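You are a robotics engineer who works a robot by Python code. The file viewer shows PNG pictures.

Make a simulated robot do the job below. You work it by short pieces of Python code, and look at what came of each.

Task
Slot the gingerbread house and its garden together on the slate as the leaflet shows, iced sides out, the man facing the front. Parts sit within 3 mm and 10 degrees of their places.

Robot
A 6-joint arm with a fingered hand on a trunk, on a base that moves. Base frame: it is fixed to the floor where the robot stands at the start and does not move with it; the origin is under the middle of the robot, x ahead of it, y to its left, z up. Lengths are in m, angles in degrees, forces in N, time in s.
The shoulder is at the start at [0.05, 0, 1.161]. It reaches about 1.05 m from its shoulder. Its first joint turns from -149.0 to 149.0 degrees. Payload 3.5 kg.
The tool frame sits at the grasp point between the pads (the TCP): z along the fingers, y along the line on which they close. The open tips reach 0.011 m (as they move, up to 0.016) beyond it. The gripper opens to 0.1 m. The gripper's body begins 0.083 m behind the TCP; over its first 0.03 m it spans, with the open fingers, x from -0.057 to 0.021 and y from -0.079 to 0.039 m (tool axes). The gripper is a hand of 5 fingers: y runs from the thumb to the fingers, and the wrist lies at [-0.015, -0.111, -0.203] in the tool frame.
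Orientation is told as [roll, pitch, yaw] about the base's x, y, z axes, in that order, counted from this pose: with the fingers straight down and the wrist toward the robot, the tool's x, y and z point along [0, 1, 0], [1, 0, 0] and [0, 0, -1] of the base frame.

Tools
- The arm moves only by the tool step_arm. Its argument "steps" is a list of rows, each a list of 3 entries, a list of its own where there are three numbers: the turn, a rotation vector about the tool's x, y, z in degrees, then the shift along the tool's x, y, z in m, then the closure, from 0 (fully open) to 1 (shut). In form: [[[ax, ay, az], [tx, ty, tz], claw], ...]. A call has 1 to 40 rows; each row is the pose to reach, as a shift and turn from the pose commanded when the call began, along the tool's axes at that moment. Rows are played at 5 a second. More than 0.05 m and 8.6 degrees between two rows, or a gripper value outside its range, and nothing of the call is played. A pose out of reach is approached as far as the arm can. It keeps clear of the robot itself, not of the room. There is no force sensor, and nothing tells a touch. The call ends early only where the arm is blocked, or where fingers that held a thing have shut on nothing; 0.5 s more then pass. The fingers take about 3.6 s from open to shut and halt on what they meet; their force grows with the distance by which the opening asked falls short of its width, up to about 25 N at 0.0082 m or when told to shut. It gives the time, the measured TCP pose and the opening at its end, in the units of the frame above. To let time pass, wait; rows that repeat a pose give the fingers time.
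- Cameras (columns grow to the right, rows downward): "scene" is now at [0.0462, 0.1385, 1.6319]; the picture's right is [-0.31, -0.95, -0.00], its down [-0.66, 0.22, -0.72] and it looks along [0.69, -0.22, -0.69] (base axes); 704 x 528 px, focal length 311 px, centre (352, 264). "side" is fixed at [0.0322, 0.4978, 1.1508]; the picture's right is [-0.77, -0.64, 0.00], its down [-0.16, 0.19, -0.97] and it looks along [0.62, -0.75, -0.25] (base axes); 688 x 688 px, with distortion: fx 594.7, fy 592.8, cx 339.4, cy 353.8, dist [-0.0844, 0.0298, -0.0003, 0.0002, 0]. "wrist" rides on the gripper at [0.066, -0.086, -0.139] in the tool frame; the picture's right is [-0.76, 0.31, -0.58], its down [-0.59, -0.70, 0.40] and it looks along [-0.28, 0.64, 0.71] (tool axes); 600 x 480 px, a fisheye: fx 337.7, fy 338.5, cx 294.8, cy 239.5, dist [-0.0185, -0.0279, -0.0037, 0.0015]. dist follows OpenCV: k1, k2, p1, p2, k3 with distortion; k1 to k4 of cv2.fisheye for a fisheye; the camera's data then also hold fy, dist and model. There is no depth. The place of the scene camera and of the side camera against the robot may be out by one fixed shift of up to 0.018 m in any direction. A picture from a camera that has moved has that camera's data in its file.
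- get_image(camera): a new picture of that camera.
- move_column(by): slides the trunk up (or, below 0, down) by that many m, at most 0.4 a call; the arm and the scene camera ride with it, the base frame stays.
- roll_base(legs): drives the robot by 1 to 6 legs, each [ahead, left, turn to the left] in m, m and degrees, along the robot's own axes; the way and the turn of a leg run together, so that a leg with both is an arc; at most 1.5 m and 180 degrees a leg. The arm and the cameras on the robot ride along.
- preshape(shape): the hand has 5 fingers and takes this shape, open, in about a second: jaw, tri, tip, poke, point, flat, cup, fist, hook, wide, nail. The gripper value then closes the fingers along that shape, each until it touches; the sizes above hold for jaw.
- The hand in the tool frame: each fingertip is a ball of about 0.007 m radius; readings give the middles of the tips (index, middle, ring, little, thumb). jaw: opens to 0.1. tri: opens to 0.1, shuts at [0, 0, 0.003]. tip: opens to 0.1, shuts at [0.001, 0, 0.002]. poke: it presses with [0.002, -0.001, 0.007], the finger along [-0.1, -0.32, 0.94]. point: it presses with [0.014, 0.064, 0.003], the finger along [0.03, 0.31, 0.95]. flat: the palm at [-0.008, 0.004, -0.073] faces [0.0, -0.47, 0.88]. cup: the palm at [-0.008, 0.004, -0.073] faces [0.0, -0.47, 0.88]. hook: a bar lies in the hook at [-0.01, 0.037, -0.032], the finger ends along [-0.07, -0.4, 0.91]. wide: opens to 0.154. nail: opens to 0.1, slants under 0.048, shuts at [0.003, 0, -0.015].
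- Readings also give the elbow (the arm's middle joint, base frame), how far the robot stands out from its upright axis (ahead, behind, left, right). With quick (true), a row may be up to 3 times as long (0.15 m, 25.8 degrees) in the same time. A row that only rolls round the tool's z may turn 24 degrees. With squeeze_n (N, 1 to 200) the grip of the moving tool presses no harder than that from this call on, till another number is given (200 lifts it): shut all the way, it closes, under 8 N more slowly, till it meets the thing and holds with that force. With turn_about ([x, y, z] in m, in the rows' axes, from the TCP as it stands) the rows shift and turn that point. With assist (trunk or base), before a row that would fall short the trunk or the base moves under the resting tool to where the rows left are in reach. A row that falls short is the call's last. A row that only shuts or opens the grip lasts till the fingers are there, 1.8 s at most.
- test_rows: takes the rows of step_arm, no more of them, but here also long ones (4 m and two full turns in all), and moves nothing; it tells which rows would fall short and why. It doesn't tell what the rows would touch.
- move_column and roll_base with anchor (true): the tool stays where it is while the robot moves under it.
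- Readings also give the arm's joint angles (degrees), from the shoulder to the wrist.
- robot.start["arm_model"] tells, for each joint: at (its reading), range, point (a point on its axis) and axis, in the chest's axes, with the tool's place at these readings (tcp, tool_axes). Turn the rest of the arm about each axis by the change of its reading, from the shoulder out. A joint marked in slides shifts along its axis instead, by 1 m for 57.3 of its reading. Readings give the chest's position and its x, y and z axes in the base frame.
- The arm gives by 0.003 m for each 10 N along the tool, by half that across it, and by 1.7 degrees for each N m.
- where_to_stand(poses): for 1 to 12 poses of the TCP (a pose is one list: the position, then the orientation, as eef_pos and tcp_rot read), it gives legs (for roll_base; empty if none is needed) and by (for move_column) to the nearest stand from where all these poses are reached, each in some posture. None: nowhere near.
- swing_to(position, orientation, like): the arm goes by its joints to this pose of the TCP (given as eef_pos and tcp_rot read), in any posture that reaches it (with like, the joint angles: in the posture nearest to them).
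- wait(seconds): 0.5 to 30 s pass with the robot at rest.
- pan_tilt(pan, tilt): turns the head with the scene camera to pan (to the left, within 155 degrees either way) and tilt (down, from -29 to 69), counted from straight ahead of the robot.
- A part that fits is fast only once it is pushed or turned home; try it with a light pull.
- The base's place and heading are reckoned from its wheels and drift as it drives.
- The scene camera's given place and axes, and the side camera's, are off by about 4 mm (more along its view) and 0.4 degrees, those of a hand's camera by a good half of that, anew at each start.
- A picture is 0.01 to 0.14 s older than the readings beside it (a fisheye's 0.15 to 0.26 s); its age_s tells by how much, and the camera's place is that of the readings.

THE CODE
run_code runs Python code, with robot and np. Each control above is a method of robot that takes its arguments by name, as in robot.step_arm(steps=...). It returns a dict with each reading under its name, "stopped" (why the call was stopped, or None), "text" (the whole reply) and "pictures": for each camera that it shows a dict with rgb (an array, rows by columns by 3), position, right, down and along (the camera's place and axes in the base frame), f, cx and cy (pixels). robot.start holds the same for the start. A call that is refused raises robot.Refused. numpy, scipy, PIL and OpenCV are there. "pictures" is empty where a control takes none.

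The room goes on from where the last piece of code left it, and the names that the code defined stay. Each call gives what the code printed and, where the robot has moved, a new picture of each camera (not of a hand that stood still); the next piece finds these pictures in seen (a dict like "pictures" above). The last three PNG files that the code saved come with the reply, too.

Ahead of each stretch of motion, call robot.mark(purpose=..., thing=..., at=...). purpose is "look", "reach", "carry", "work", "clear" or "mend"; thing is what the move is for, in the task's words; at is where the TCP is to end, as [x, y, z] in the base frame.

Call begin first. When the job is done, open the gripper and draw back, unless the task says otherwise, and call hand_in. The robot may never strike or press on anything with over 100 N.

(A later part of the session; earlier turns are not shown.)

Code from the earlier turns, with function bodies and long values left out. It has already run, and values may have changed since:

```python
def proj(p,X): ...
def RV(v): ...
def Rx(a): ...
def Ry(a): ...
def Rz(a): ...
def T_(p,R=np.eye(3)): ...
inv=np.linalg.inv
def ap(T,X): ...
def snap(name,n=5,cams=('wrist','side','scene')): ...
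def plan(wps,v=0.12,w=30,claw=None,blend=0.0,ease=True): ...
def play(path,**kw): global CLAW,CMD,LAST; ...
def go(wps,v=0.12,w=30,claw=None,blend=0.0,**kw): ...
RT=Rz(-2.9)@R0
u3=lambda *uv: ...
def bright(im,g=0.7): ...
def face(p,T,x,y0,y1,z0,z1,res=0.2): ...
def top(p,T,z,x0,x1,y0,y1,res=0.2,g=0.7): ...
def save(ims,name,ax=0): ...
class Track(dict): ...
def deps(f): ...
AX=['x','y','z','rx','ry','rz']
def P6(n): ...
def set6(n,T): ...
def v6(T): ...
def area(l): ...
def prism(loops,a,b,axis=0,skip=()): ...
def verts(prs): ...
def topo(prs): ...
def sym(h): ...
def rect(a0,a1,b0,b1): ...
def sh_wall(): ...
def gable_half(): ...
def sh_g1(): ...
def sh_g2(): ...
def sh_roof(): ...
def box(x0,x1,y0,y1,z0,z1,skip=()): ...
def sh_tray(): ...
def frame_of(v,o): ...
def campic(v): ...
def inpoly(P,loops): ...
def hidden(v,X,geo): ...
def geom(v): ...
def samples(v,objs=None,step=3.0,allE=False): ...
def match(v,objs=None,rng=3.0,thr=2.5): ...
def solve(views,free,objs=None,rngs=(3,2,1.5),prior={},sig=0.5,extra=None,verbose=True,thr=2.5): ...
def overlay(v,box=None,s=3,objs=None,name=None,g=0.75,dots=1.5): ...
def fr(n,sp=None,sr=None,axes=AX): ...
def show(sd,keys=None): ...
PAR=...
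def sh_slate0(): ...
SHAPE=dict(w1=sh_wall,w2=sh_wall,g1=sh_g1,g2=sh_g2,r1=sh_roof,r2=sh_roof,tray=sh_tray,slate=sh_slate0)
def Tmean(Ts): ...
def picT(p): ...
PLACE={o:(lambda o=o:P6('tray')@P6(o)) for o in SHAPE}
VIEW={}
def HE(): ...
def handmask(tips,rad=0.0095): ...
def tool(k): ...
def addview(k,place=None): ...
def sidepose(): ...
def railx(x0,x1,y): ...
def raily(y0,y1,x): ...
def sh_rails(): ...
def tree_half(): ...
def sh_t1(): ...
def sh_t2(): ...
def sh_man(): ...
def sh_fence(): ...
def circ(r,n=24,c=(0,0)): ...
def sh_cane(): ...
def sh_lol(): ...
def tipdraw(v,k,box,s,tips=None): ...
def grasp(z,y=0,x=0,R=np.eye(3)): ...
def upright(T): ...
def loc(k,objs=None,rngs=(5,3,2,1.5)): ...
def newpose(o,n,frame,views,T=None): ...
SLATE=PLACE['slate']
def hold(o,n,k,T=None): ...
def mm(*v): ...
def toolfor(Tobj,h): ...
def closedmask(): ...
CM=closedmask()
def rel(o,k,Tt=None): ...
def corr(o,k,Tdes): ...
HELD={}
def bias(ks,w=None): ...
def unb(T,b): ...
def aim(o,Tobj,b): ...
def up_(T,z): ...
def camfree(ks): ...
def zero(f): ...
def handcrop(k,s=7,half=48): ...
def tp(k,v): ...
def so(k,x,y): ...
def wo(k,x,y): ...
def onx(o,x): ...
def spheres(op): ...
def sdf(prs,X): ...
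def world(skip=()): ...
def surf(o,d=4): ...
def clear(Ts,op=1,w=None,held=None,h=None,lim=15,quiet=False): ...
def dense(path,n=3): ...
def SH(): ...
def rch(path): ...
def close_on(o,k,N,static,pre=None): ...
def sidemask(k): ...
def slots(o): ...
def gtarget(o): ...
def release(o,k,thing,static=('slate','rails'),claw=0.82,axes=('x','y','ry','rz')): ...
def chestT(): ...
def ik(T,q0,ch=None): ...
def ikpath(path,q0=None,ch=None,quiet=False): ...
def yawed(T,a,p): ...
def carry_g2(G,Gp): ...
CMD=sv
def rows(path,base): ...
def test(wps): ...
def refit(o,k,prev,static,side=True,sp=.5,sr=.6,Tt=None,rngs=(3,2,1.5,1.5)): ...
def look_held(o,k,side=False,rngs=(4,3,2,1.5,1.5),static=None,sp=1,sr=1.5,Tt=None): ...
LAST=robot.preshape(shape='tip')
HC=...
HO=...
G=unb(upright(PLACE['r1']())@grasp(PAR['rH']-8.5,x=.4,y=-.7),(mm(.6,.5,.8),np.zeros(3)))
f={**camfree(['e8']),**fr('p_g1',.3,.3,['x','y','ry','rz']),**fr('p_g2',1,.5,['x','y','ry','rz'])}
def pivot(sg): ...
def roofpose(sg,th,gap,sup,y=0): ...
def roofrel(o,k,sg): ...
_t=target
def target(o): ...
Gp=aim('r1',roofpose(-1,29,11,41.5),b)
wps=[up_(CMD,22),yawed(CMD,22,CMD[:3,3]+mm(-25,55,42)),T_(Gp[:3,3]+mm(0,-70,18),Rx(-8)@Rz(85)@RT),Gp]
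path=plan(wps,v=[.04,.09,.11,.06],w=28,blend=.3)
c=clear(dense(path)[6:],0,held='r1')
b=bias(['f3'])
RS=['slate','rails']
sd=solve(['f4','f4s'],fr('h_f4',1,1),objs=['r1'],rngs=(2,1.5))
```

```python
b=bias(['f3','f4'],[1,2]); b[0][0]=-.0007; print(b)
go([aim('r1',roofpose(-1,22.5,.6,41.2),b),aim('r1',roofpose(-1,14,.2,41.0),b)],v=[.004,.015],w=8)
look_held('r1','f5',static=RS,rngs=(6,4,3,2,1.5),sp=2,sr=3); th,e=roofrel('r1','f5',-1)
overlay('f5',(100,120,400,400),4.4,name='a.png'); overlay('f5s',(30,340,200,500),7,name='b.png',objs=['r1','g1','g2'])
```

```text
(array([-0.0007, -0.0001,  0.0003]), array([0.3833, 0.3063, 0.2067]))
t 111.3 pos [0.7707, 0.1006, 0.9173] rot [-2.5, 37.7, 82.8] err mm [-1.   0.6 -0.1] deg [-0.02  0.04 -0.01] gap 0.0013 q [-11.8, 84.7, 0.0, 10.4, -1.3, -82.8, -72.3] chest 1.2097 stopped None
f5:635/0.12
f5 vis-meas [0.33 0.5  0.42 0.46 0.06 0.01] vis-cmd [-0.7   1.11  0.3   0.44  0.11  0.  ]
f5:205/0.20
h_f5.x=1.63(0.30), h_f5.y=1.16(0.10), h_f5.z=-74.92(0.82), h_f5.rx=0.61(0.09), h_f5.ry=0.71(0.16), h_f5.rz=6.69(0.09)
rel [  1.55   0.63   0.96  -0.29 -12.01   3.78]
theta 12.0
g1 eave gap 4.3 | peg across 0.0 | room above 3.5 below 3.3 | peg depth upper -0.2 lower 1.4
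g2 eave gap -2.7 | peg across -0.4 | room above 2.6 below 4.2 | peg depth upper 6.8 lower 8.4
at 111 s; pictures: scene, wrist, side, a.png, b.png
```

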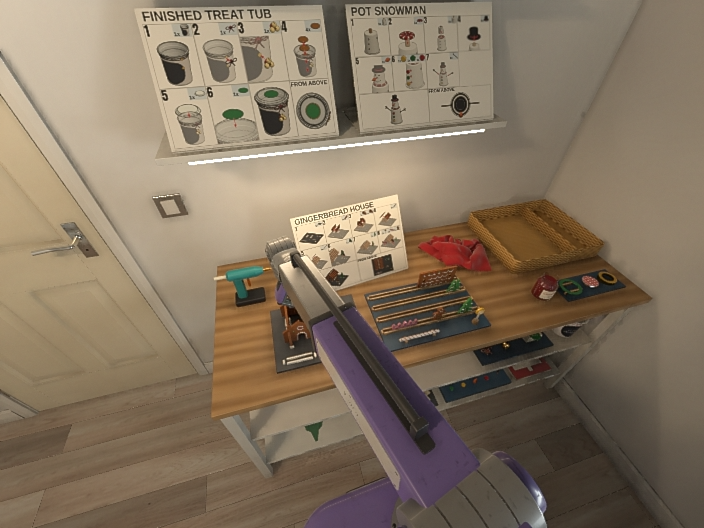

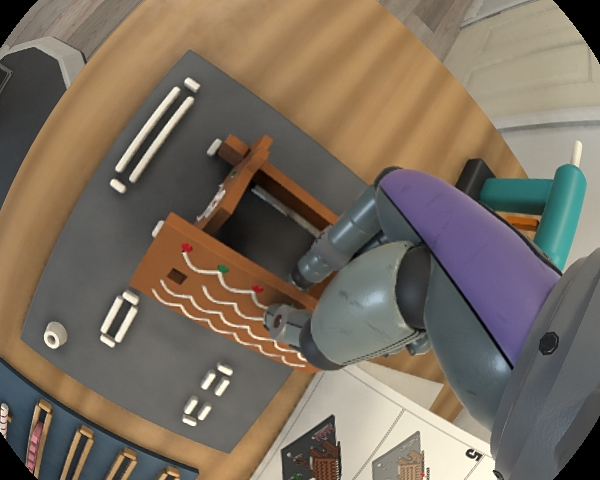

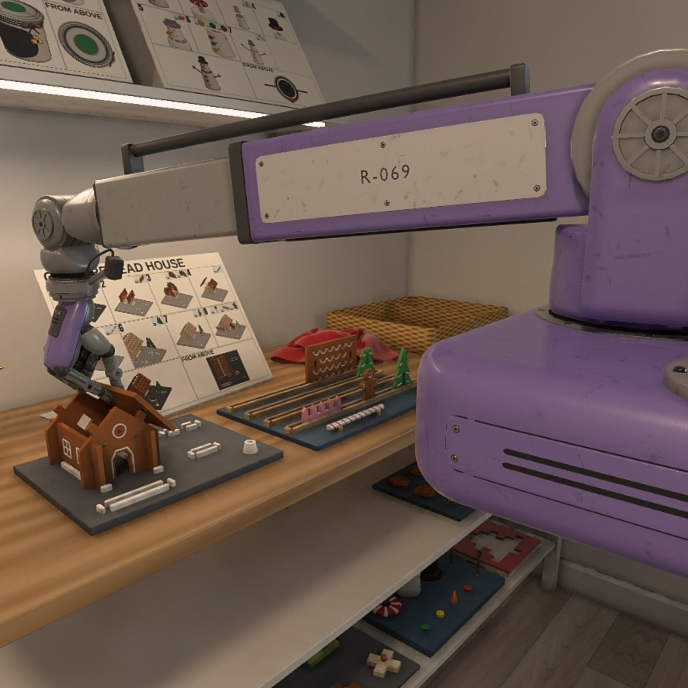

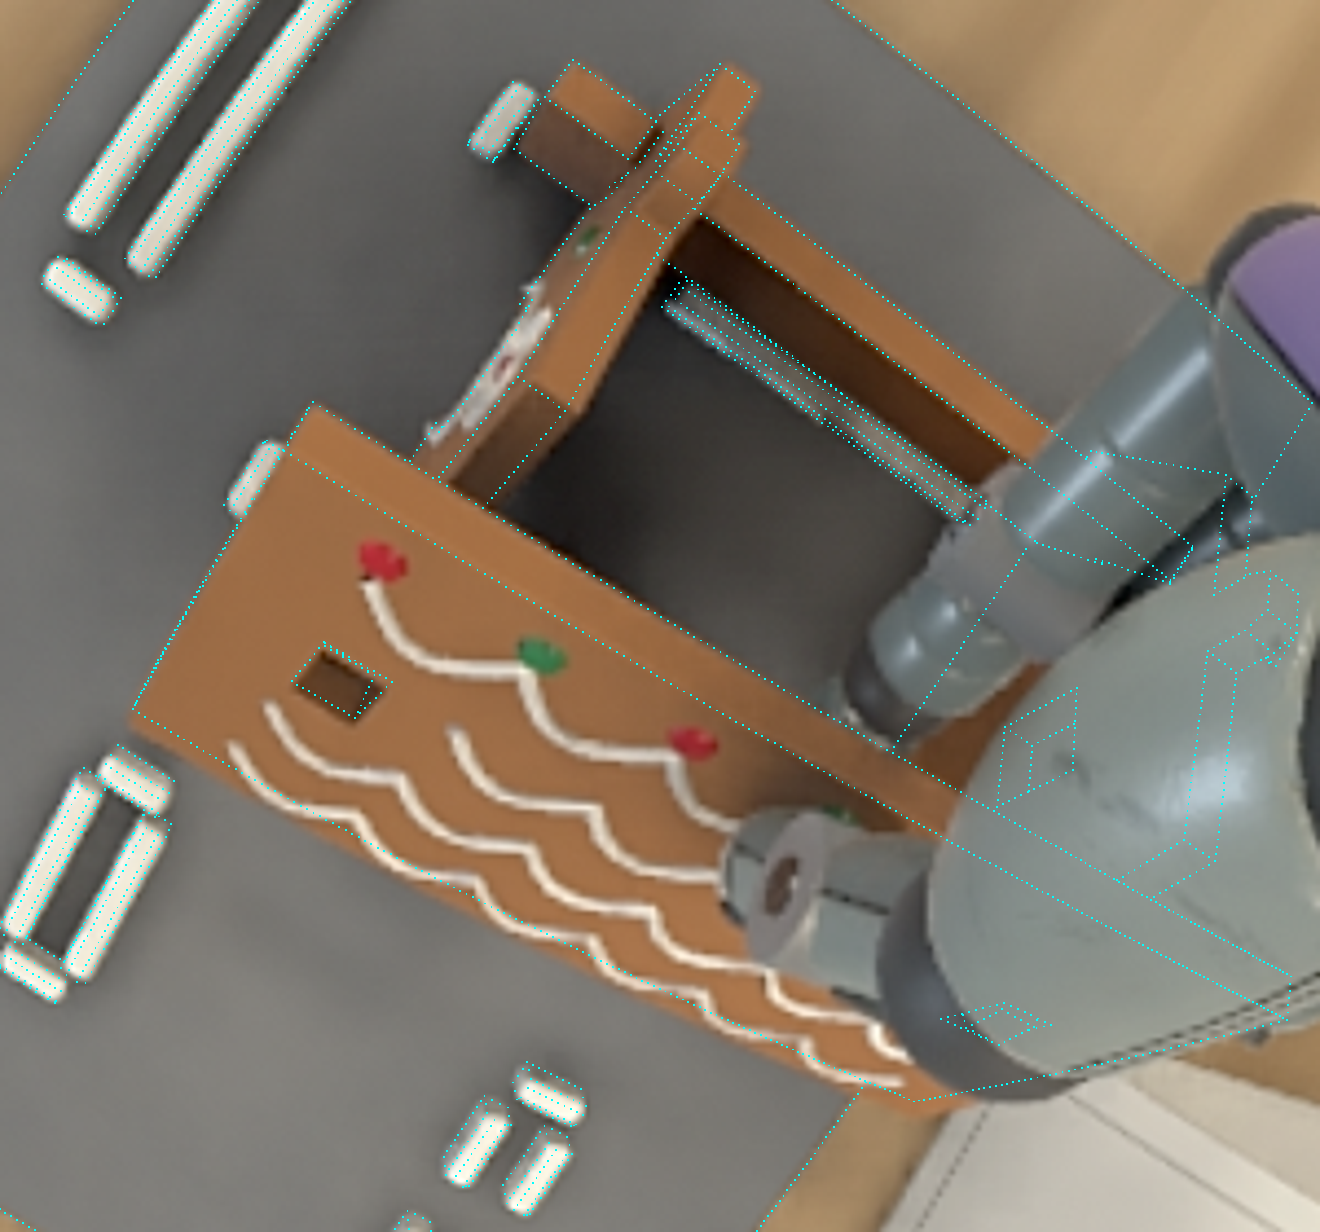

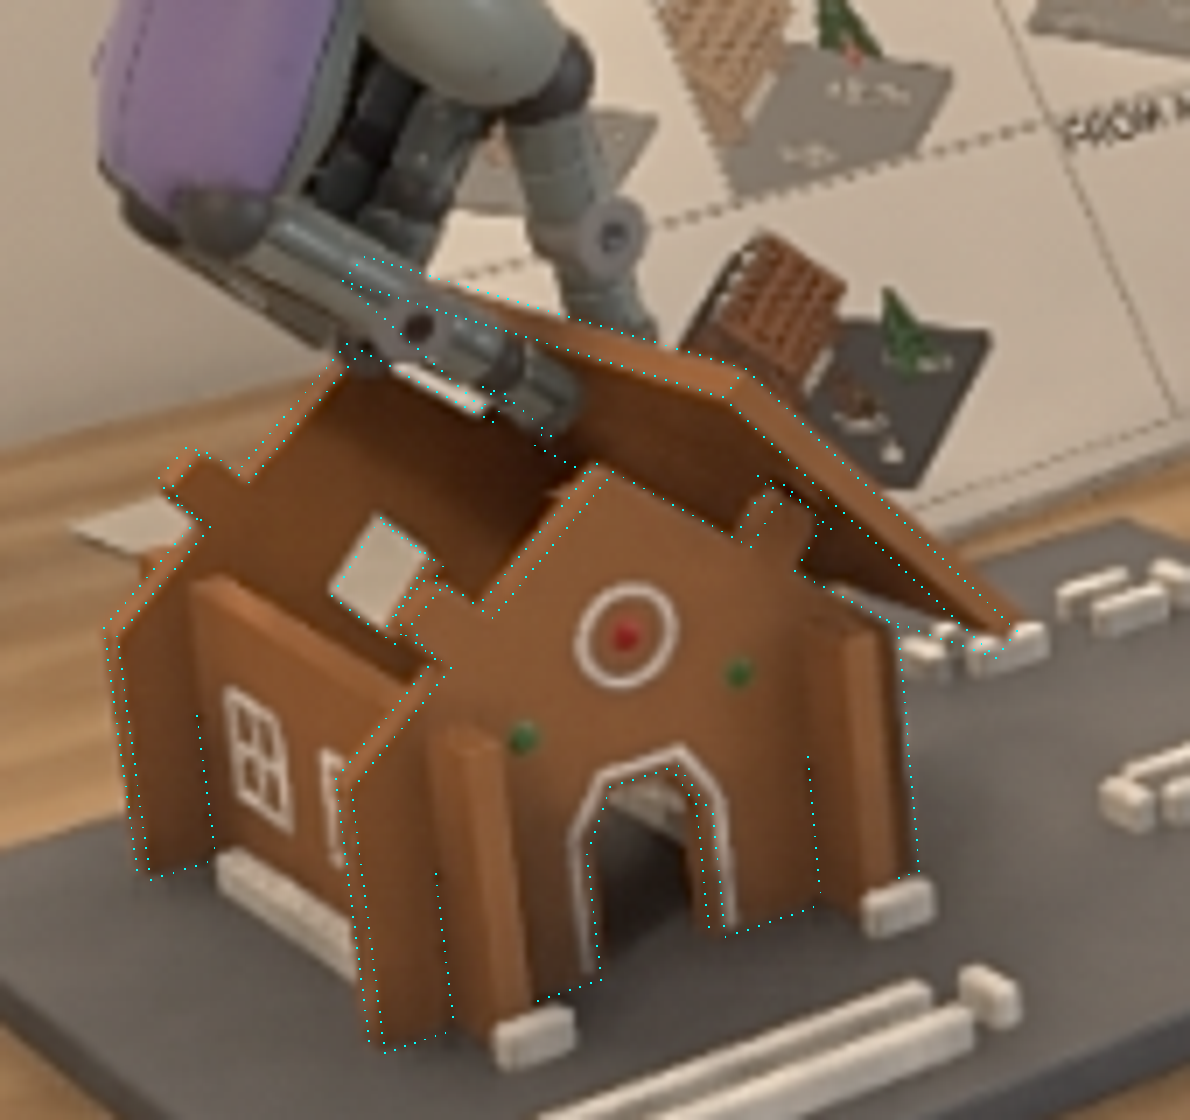

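```python
def nudge_h(n,rot,about=(0,0,-2)):
    set6(n,T_(mm(*about))@T_([0,0,0],RV(rot))@T_(-mm(*about))@P6(n))
nudge_h('h_f5',[0,3,0])
sd=solve(['f5','f5s'],fr('h_f5',2,3),objs=['r1'],rngs=(4,3,2,1.5,1.5)); show(sd)
for k,pre in(('f4','q_'),('f5','s_')):
    for o in('g1','g2'): newpose(o,pre+o,SLATE,[k,k+'s'])
    VIEW[k+'s']['only']=['r1','g1','g2']
    f={**camfree([k]),**fr(pre+'g1',.3,1,['x','y','ry','rz']),**fr(pre+'g2',.2,.7,['x','y','ry','rz']),**fr('h_'+k,1,1)}
    sd=solve([k,k+'s'],f,objs=['r1','g1','g2','slate','rails'],rngs=(3,2,1.5,1.5),prior=zero(f)); show(sd); roofrel('r1',k,-1)
overlay('f5',(100,120,400,400),4.4,name='a.png'); save([overlay('f5s',(60,370,190,450),11,objs=['r1','g1','g2'],g=.55),overlay('f5s',(60,370,190,450),11,objs=['none'],g=.55)],'b.png')
```

```text
f5:218/0.16 f5s:59/0.24
h_f5.x=-1.29(0.09), h_f5.y=0.88(0.09), h_f5.z=-74.84(0.20), h_f5.rx=0.64(0.09), h_f5.ry=2.69(0.07), h_f5.rz=6.67(0.07)
f4:922/0.15 f4s:231/0.21
d_f4.x=-0.18(0.10), d_f4.y=0.55(0.13), d_f4.z=-1.03(0.06), d_f4.rx=-0.39(0.04), d_f4.ry=-0.15(0.04), d_f4.rz=-0.40(0.03), q_g1.x=-24.09(0.15), q_g1.y=56.29(0.09), q_g1.ry=0.22(0.11), q_g1.rz=-0.84(0.12), q_g2.x=84.10(0.19), q_g2.y=54.58(0.15), q_g2.ry=0.23(0.27), q_g2.rz=179.94(0.41), h_f4.x=3.75(0.11), h_f4.y=0.64(0.13), h_f4.z=-74.95(0.24), h_f4.rx=0.02(0.12), h_f4.ry=-1.30(0.06), h_f4.rz=2.70(0.07)
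theta 22.1
g1 eave gap 0.2 | peg across -1.6 | room above 3.1 below 4.1 | peg depth upper -3.0 lower -0.0
g2 eave gap 0.4 | peg across -1.9 | room above 2.6 below 4.6 | peg depth upper -3.1 lower -0.2
f5:960/0.15 f5s:228/0.22
d_f5.x=-0.78(0.10), d_f5.y=0.16(0.12), d_f5.z=-0.71(0.06), d_f5.rx=-0.37(0.04), d_f5.ry=0.04(0.04), d_f5.rz=-0.05(0.03), s_g1.x=-24.04(0.15), s_g1.y=56.33(0.08), s_g1.ry=0.68(0.10), s_g1.rz=-0.68(0.11), s_g2.x=84.12(0.19), s_g2.y=54.68(0.16), s_g2.ry=0.25(0.30), s_g2.rz=180.01(0.46), h_f5.x=-1.40(0.09), h_f5.y=0.88(0.09), h_f5.z=-74.52(0.23), h_f5.rx=0.64(0.09), h_f5.ry=2.62(0.07), h_f5.rz=6.67(0.07)
theta 10.0
g1 eave gap 7.3 | peg across -1.6 | room above 3.2 below 3.5 | peg depth upper -1.8 lower -0.5
g2 eave gap -0.0 | peg across -0.8 | room above 2.9 below 3.8 | peg depth upper 5.4 lower 6.8
at 111 s; pictures: a.png, b.png
```

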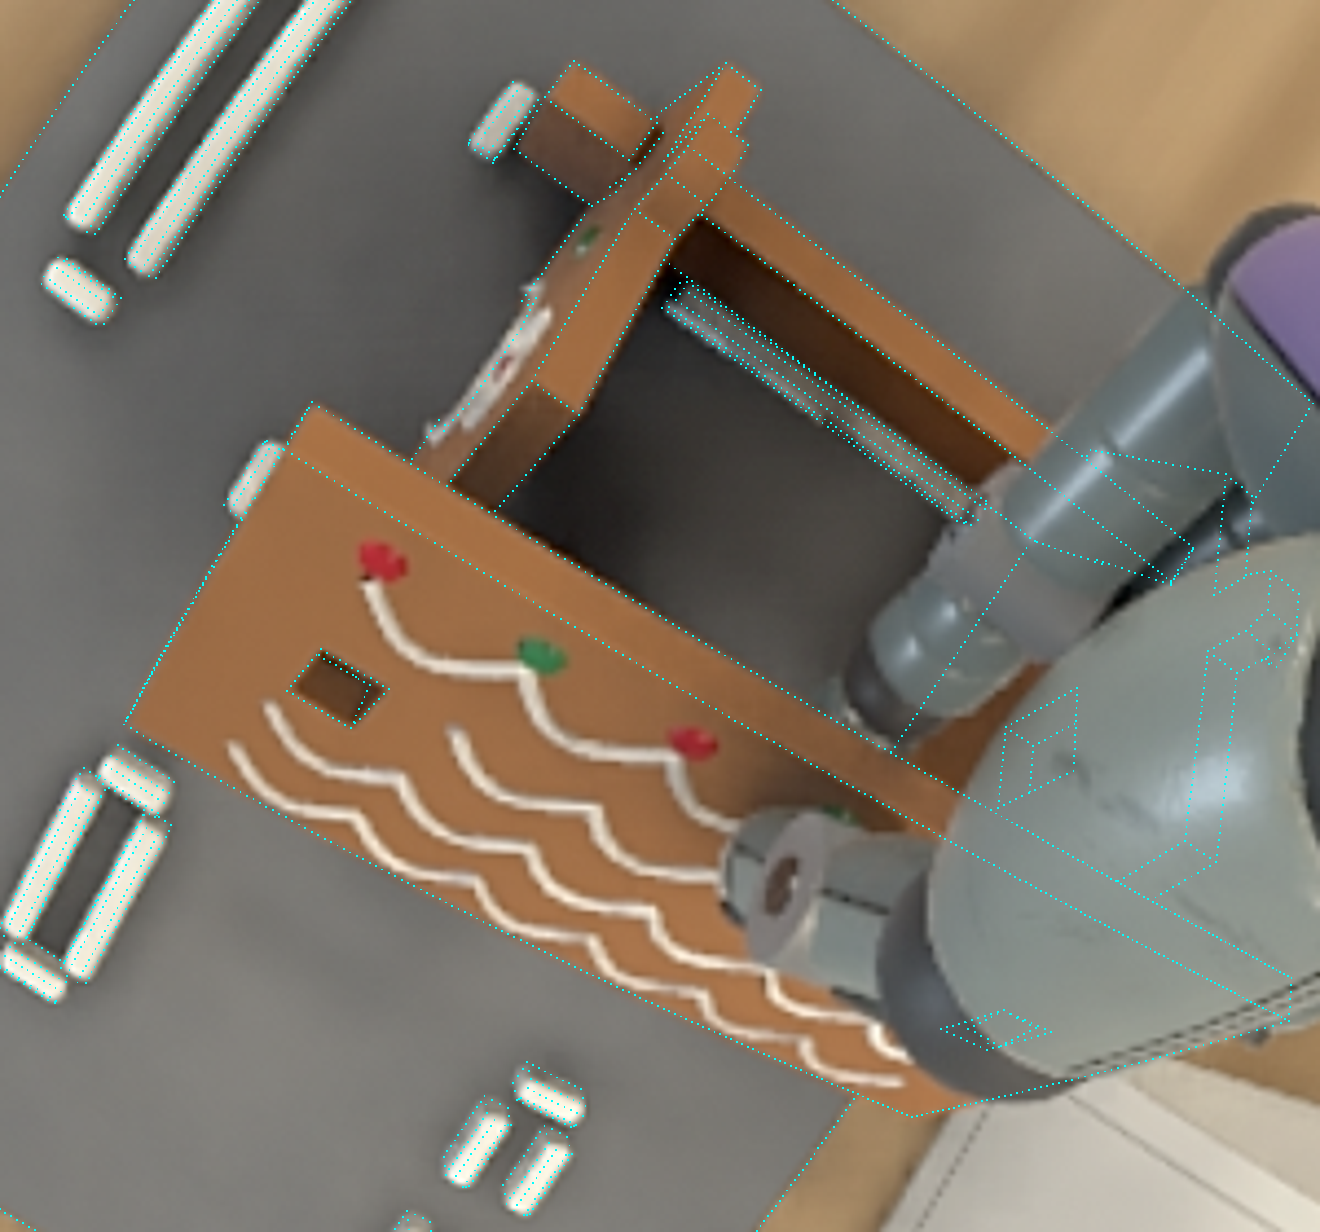

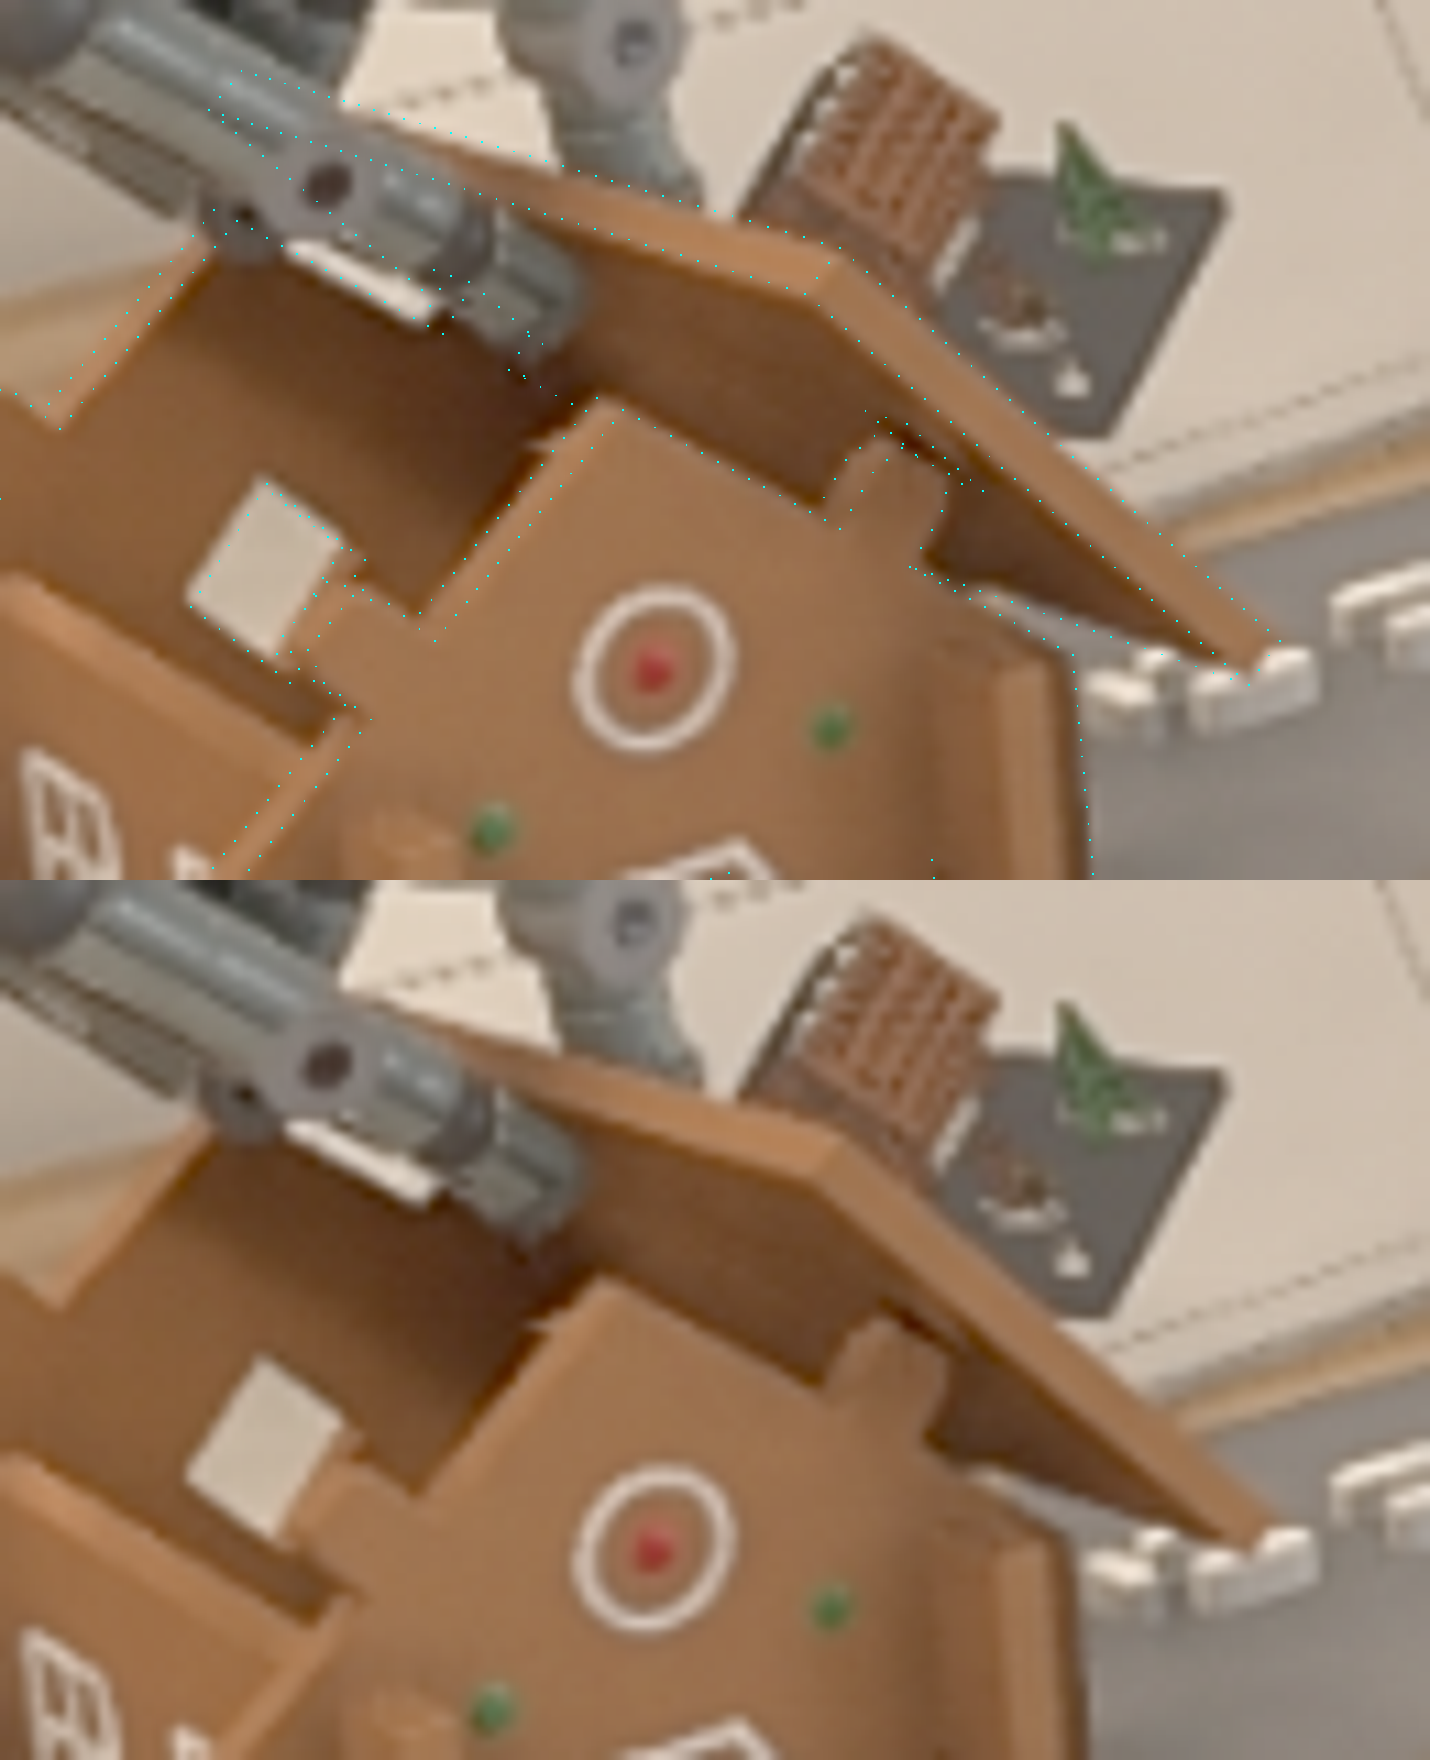

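```python
robot.mark(purpose='mend',thing='roof panel',at=aim('r1',target('r1'),b)[:3,3].tolist())
for o in('g1','g2'): newpose(o,'u_'+o,SLATE,[])
PAR['u_g1.ry']=0.1
b=bias(['f4','f5']); b[0][1]=.0008
T=unb(toolfor(roofpose(-1,20,3.5,41.3),'h_f3'),b); print(v6(inv(CMD)@T))
go([T],v=.015,w=8)
def roofsnap(o,k,sg,rngs=(6,4,3,2,1.5),tries=((0,0),(3,0),(-3,0),(-3,-3),(3,3),(-6,-3))):
    prev=HELD[o]; snap(k)
    for g in('g1','g2'): newpose(g,k+'_'+g,SLATE,[])
    addview(k); VIEW[k]['mask']=CM; n='h_'+k; hold(o,n,k); HELD[o]=n; VIEW[k+'s']['only']=[o,'g1','g2']; VIEW[k+'s']['mask']=sidemask(k)
    set6(n,P6(prev)); loc(k,objs=['slate','rails']); best=None
    for a,c in tries:
        set6(n,P6(prev)); nudge_h(n,[0,a,c]); solve([k,k+'s'],fr(n,2,3),objs=[o],rngs=rngs,verbose=False); s=0
        for v in (k,k+'s'):
            M=match(v,[o],1.5).get(o)
            if M is None: continue
            X=ap(frame_of(v,o),verts(SHAPE[o]())); r=((proj(campic(v),X[M['i']]*(1-M['s'])+X[M['j']]*M['s'])-M['m'])*M['n']).sum(1); s+=np.exp(-(r/.4)**2).sum()
        if best is None or s>best[0]: best=(s,P6(n))
    set6(n,best[1])
    f={**camfree([k]),**fr(k+'_g1',.3,1,['x','y','ry','rz']),**fr(k+'_g2',.2,.7,['x','y','ry','rz']),**fr(n,1,1)}
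    for a in AX[3:]: f['d_'+k+'.'+a]=.2
    sd=solve([k,k+'s'],f,objs=[o,'g1','g2','slate','rails'],rngs=(3,2,1.5,1.5),prior=zero(f)); show(sd,[x for x in sd if not x.startswith('d_')]); return roofrel(o,k,sg)
roofsnap('r1','f6',-1)
overlay('f6',(100,120,400,400),4.4,name='a.png'); overlay('f6s',(60,360,190,450),10,objs=['r1','g1','g2'],g=.55,name='b.png')
```

```text
[ -0.74 -10.29   1.48  -5.08   1.12   0.78]
t 112.6 pos [0.7701, 0.0925, 0.9223] rot [-1.7, 32.8, 82.2] err mm [-1.3  1.6 -0.3] deg [-0.21  0.21  0.08] gap 0.0013 q [-9.4, 85.2, 0.0, 10.1, 3.7, -82.6, -74.3] chest 1.2097 stopped None
f6:633/0.15
f6 vis-meas [ 0.89  0.91 -0.41 -0.29 -0.09  0.24] vis-cmd [-0.4   2.47 -0.67 -0.5   0.12  0.31]
f6:923/0.16 f6s:231/0.16
f6_g1.x=-23.95(0.15), f6_g1.y=56.21(0.09), f6_g1.ry=0.26(0.11), f6_g1.rz=-0.64(0.12), f6_g2.x=84.13(0.19), f6_g2.y=54.79(0.15), f6_g2.ry=0.20(0.27), f6_g2.rz=-180.00(0.40), h_f6.x=5.89(0.10), h_f6.y=1.12(0.11), h_f6.z=-74.67(0.20), h_f6.rx=0.33(0.11), h_f6.ry=-3.05(0.06), h_f6.rz=1.94(0.07)
theta 20.0
g1 eave gap 0.3 | peg across -0.4 | room above 3.3 below 3.8 | peg depth upper -1.6 lower 1.0
g2 eave gap 3.3 | peg across -0.4 | room above 2.1 below 5.0 | peg depth upper -4.6 lower -1.9
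at 113 s; pictures: scene, wrist, side, a.png, b.png
```

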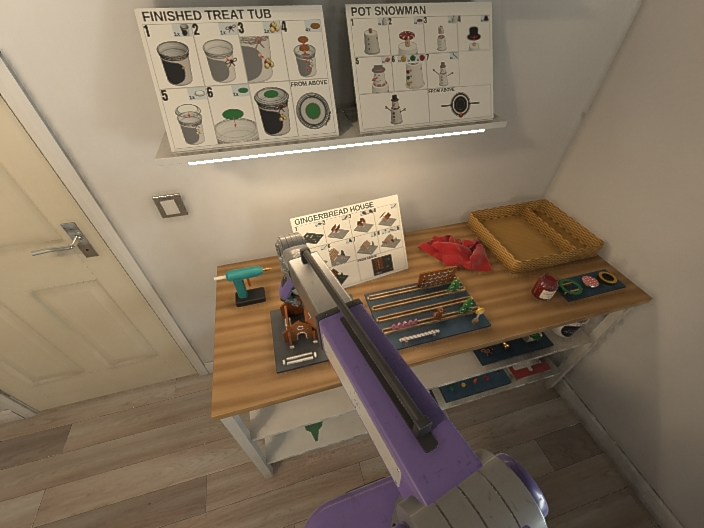

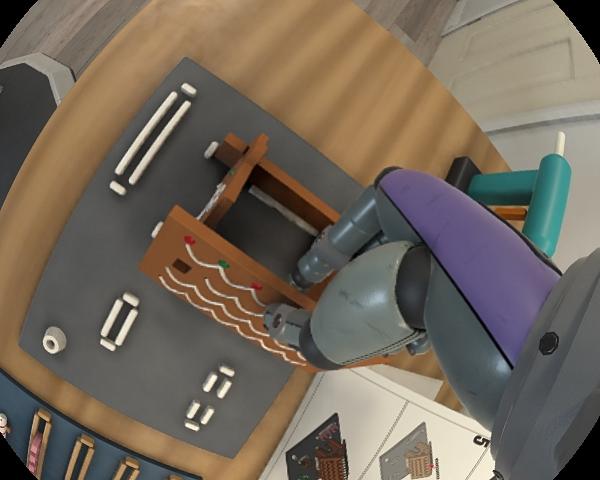

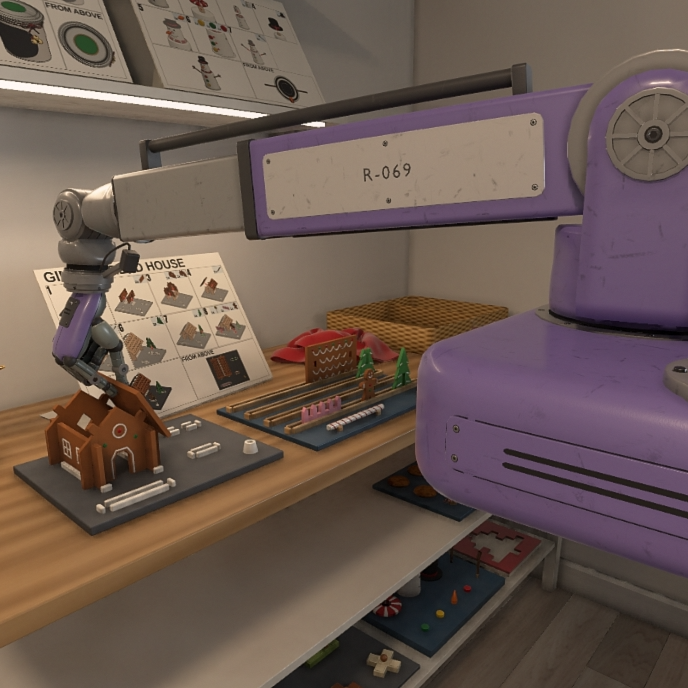

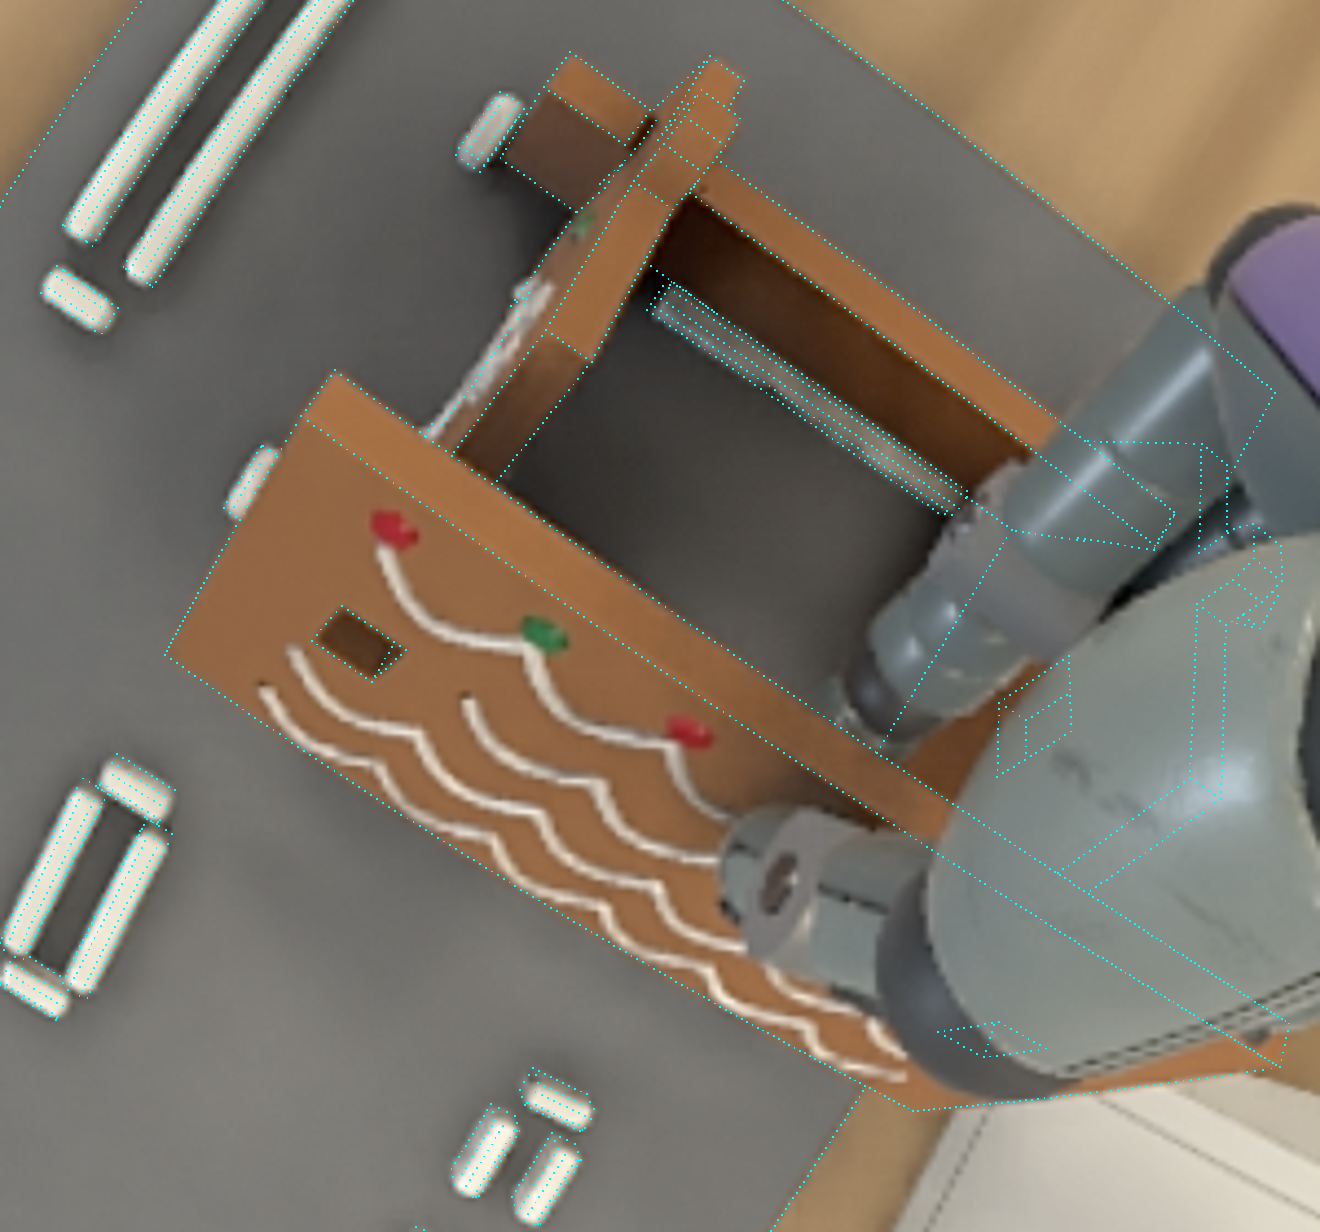

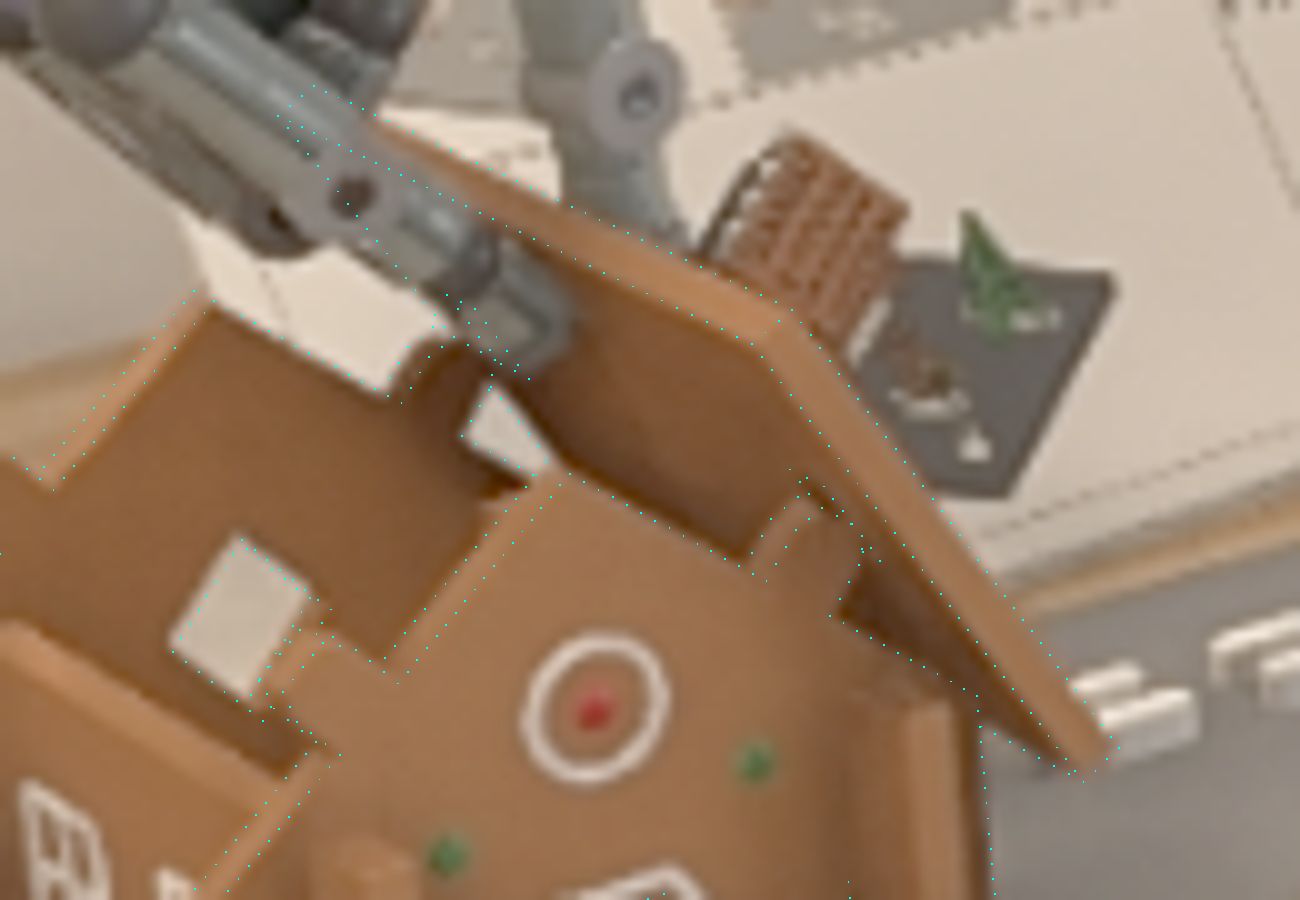

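```python
robot.mark(purpose='carry',thing='roof panel',at=aim('r1',target('r1'),b)[:3,3].tolist())
b=bias(['f4','f5','f6']); b[0][0]=-.0005; print(b)
go([aim('r1',roofpose(-1,12.5,.5,40.8),b)],v=.012,w=7)
th,e=roofsnap('r1','f7',-1)
overlay('f7',(100,120,400,400),4.4,name='a.png'); overlay('f7s',(60,360,190,450),10,objs=['r1','g1','g2'],g=.55,name='b.png')
```

```text
(array([-0.0005,  0.0015, -0.0001]), array([0.1024, 0.1471, 0.2177]))
t 114.3 pos [0.7724, 0.1011, 0.9179] rot [-2.0, 40.8, 83.9] err mm [0.1 1.3 1.1] deg [-0.12  0.18  0.17] gap 0.0013 q [-12.7, 84.4, 0.0, 10.7, -3.9, -84.0, -72.1] chest 1.2097 stopped None
f7:632/0.11
f7 vis-meas [-0.44 -0.42 -1.36  0.34 -0.03 -0.13] vis-cmd [-0.33  0.85 -0.28  0.23  0.15  0.05]
f7:920/0.14 f7s:223/0.21
f7_g1.x=-24.03(0.14), f7_g1.y=56.34(0.08), f7_g1.ry=0.31(0.10), f7_g1.rz=-0.73(0.11), f7_g2.x=84.14(0.19), f7_g2.y=54.88(0.15), f7_g2.ry=0.18(0.30), f7_g2.rz=-179.85(0.46), h_f7.x=7.42(0.13), h_f7.y=1.01(0.13), h_f7.z=-75.23(0.25), h_f7.rx=0.28(0.12), h_f7.ry=-3.83(0.07), h_f7.rz=2.15(0.08)
theta 13.4
g1 eave gap -0.3 | peg across 0.4 | room above 1.0 below 5.9 | peg depth upper 3.4 lower 5.2
g2 eave gap -0.4 | peg across 0.1 | room above 0.9 below 6.0 | peg depth upper 3.6 lower 5.4
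at 114 s; pictures: scene, wrist, side, a.png, b.png
```

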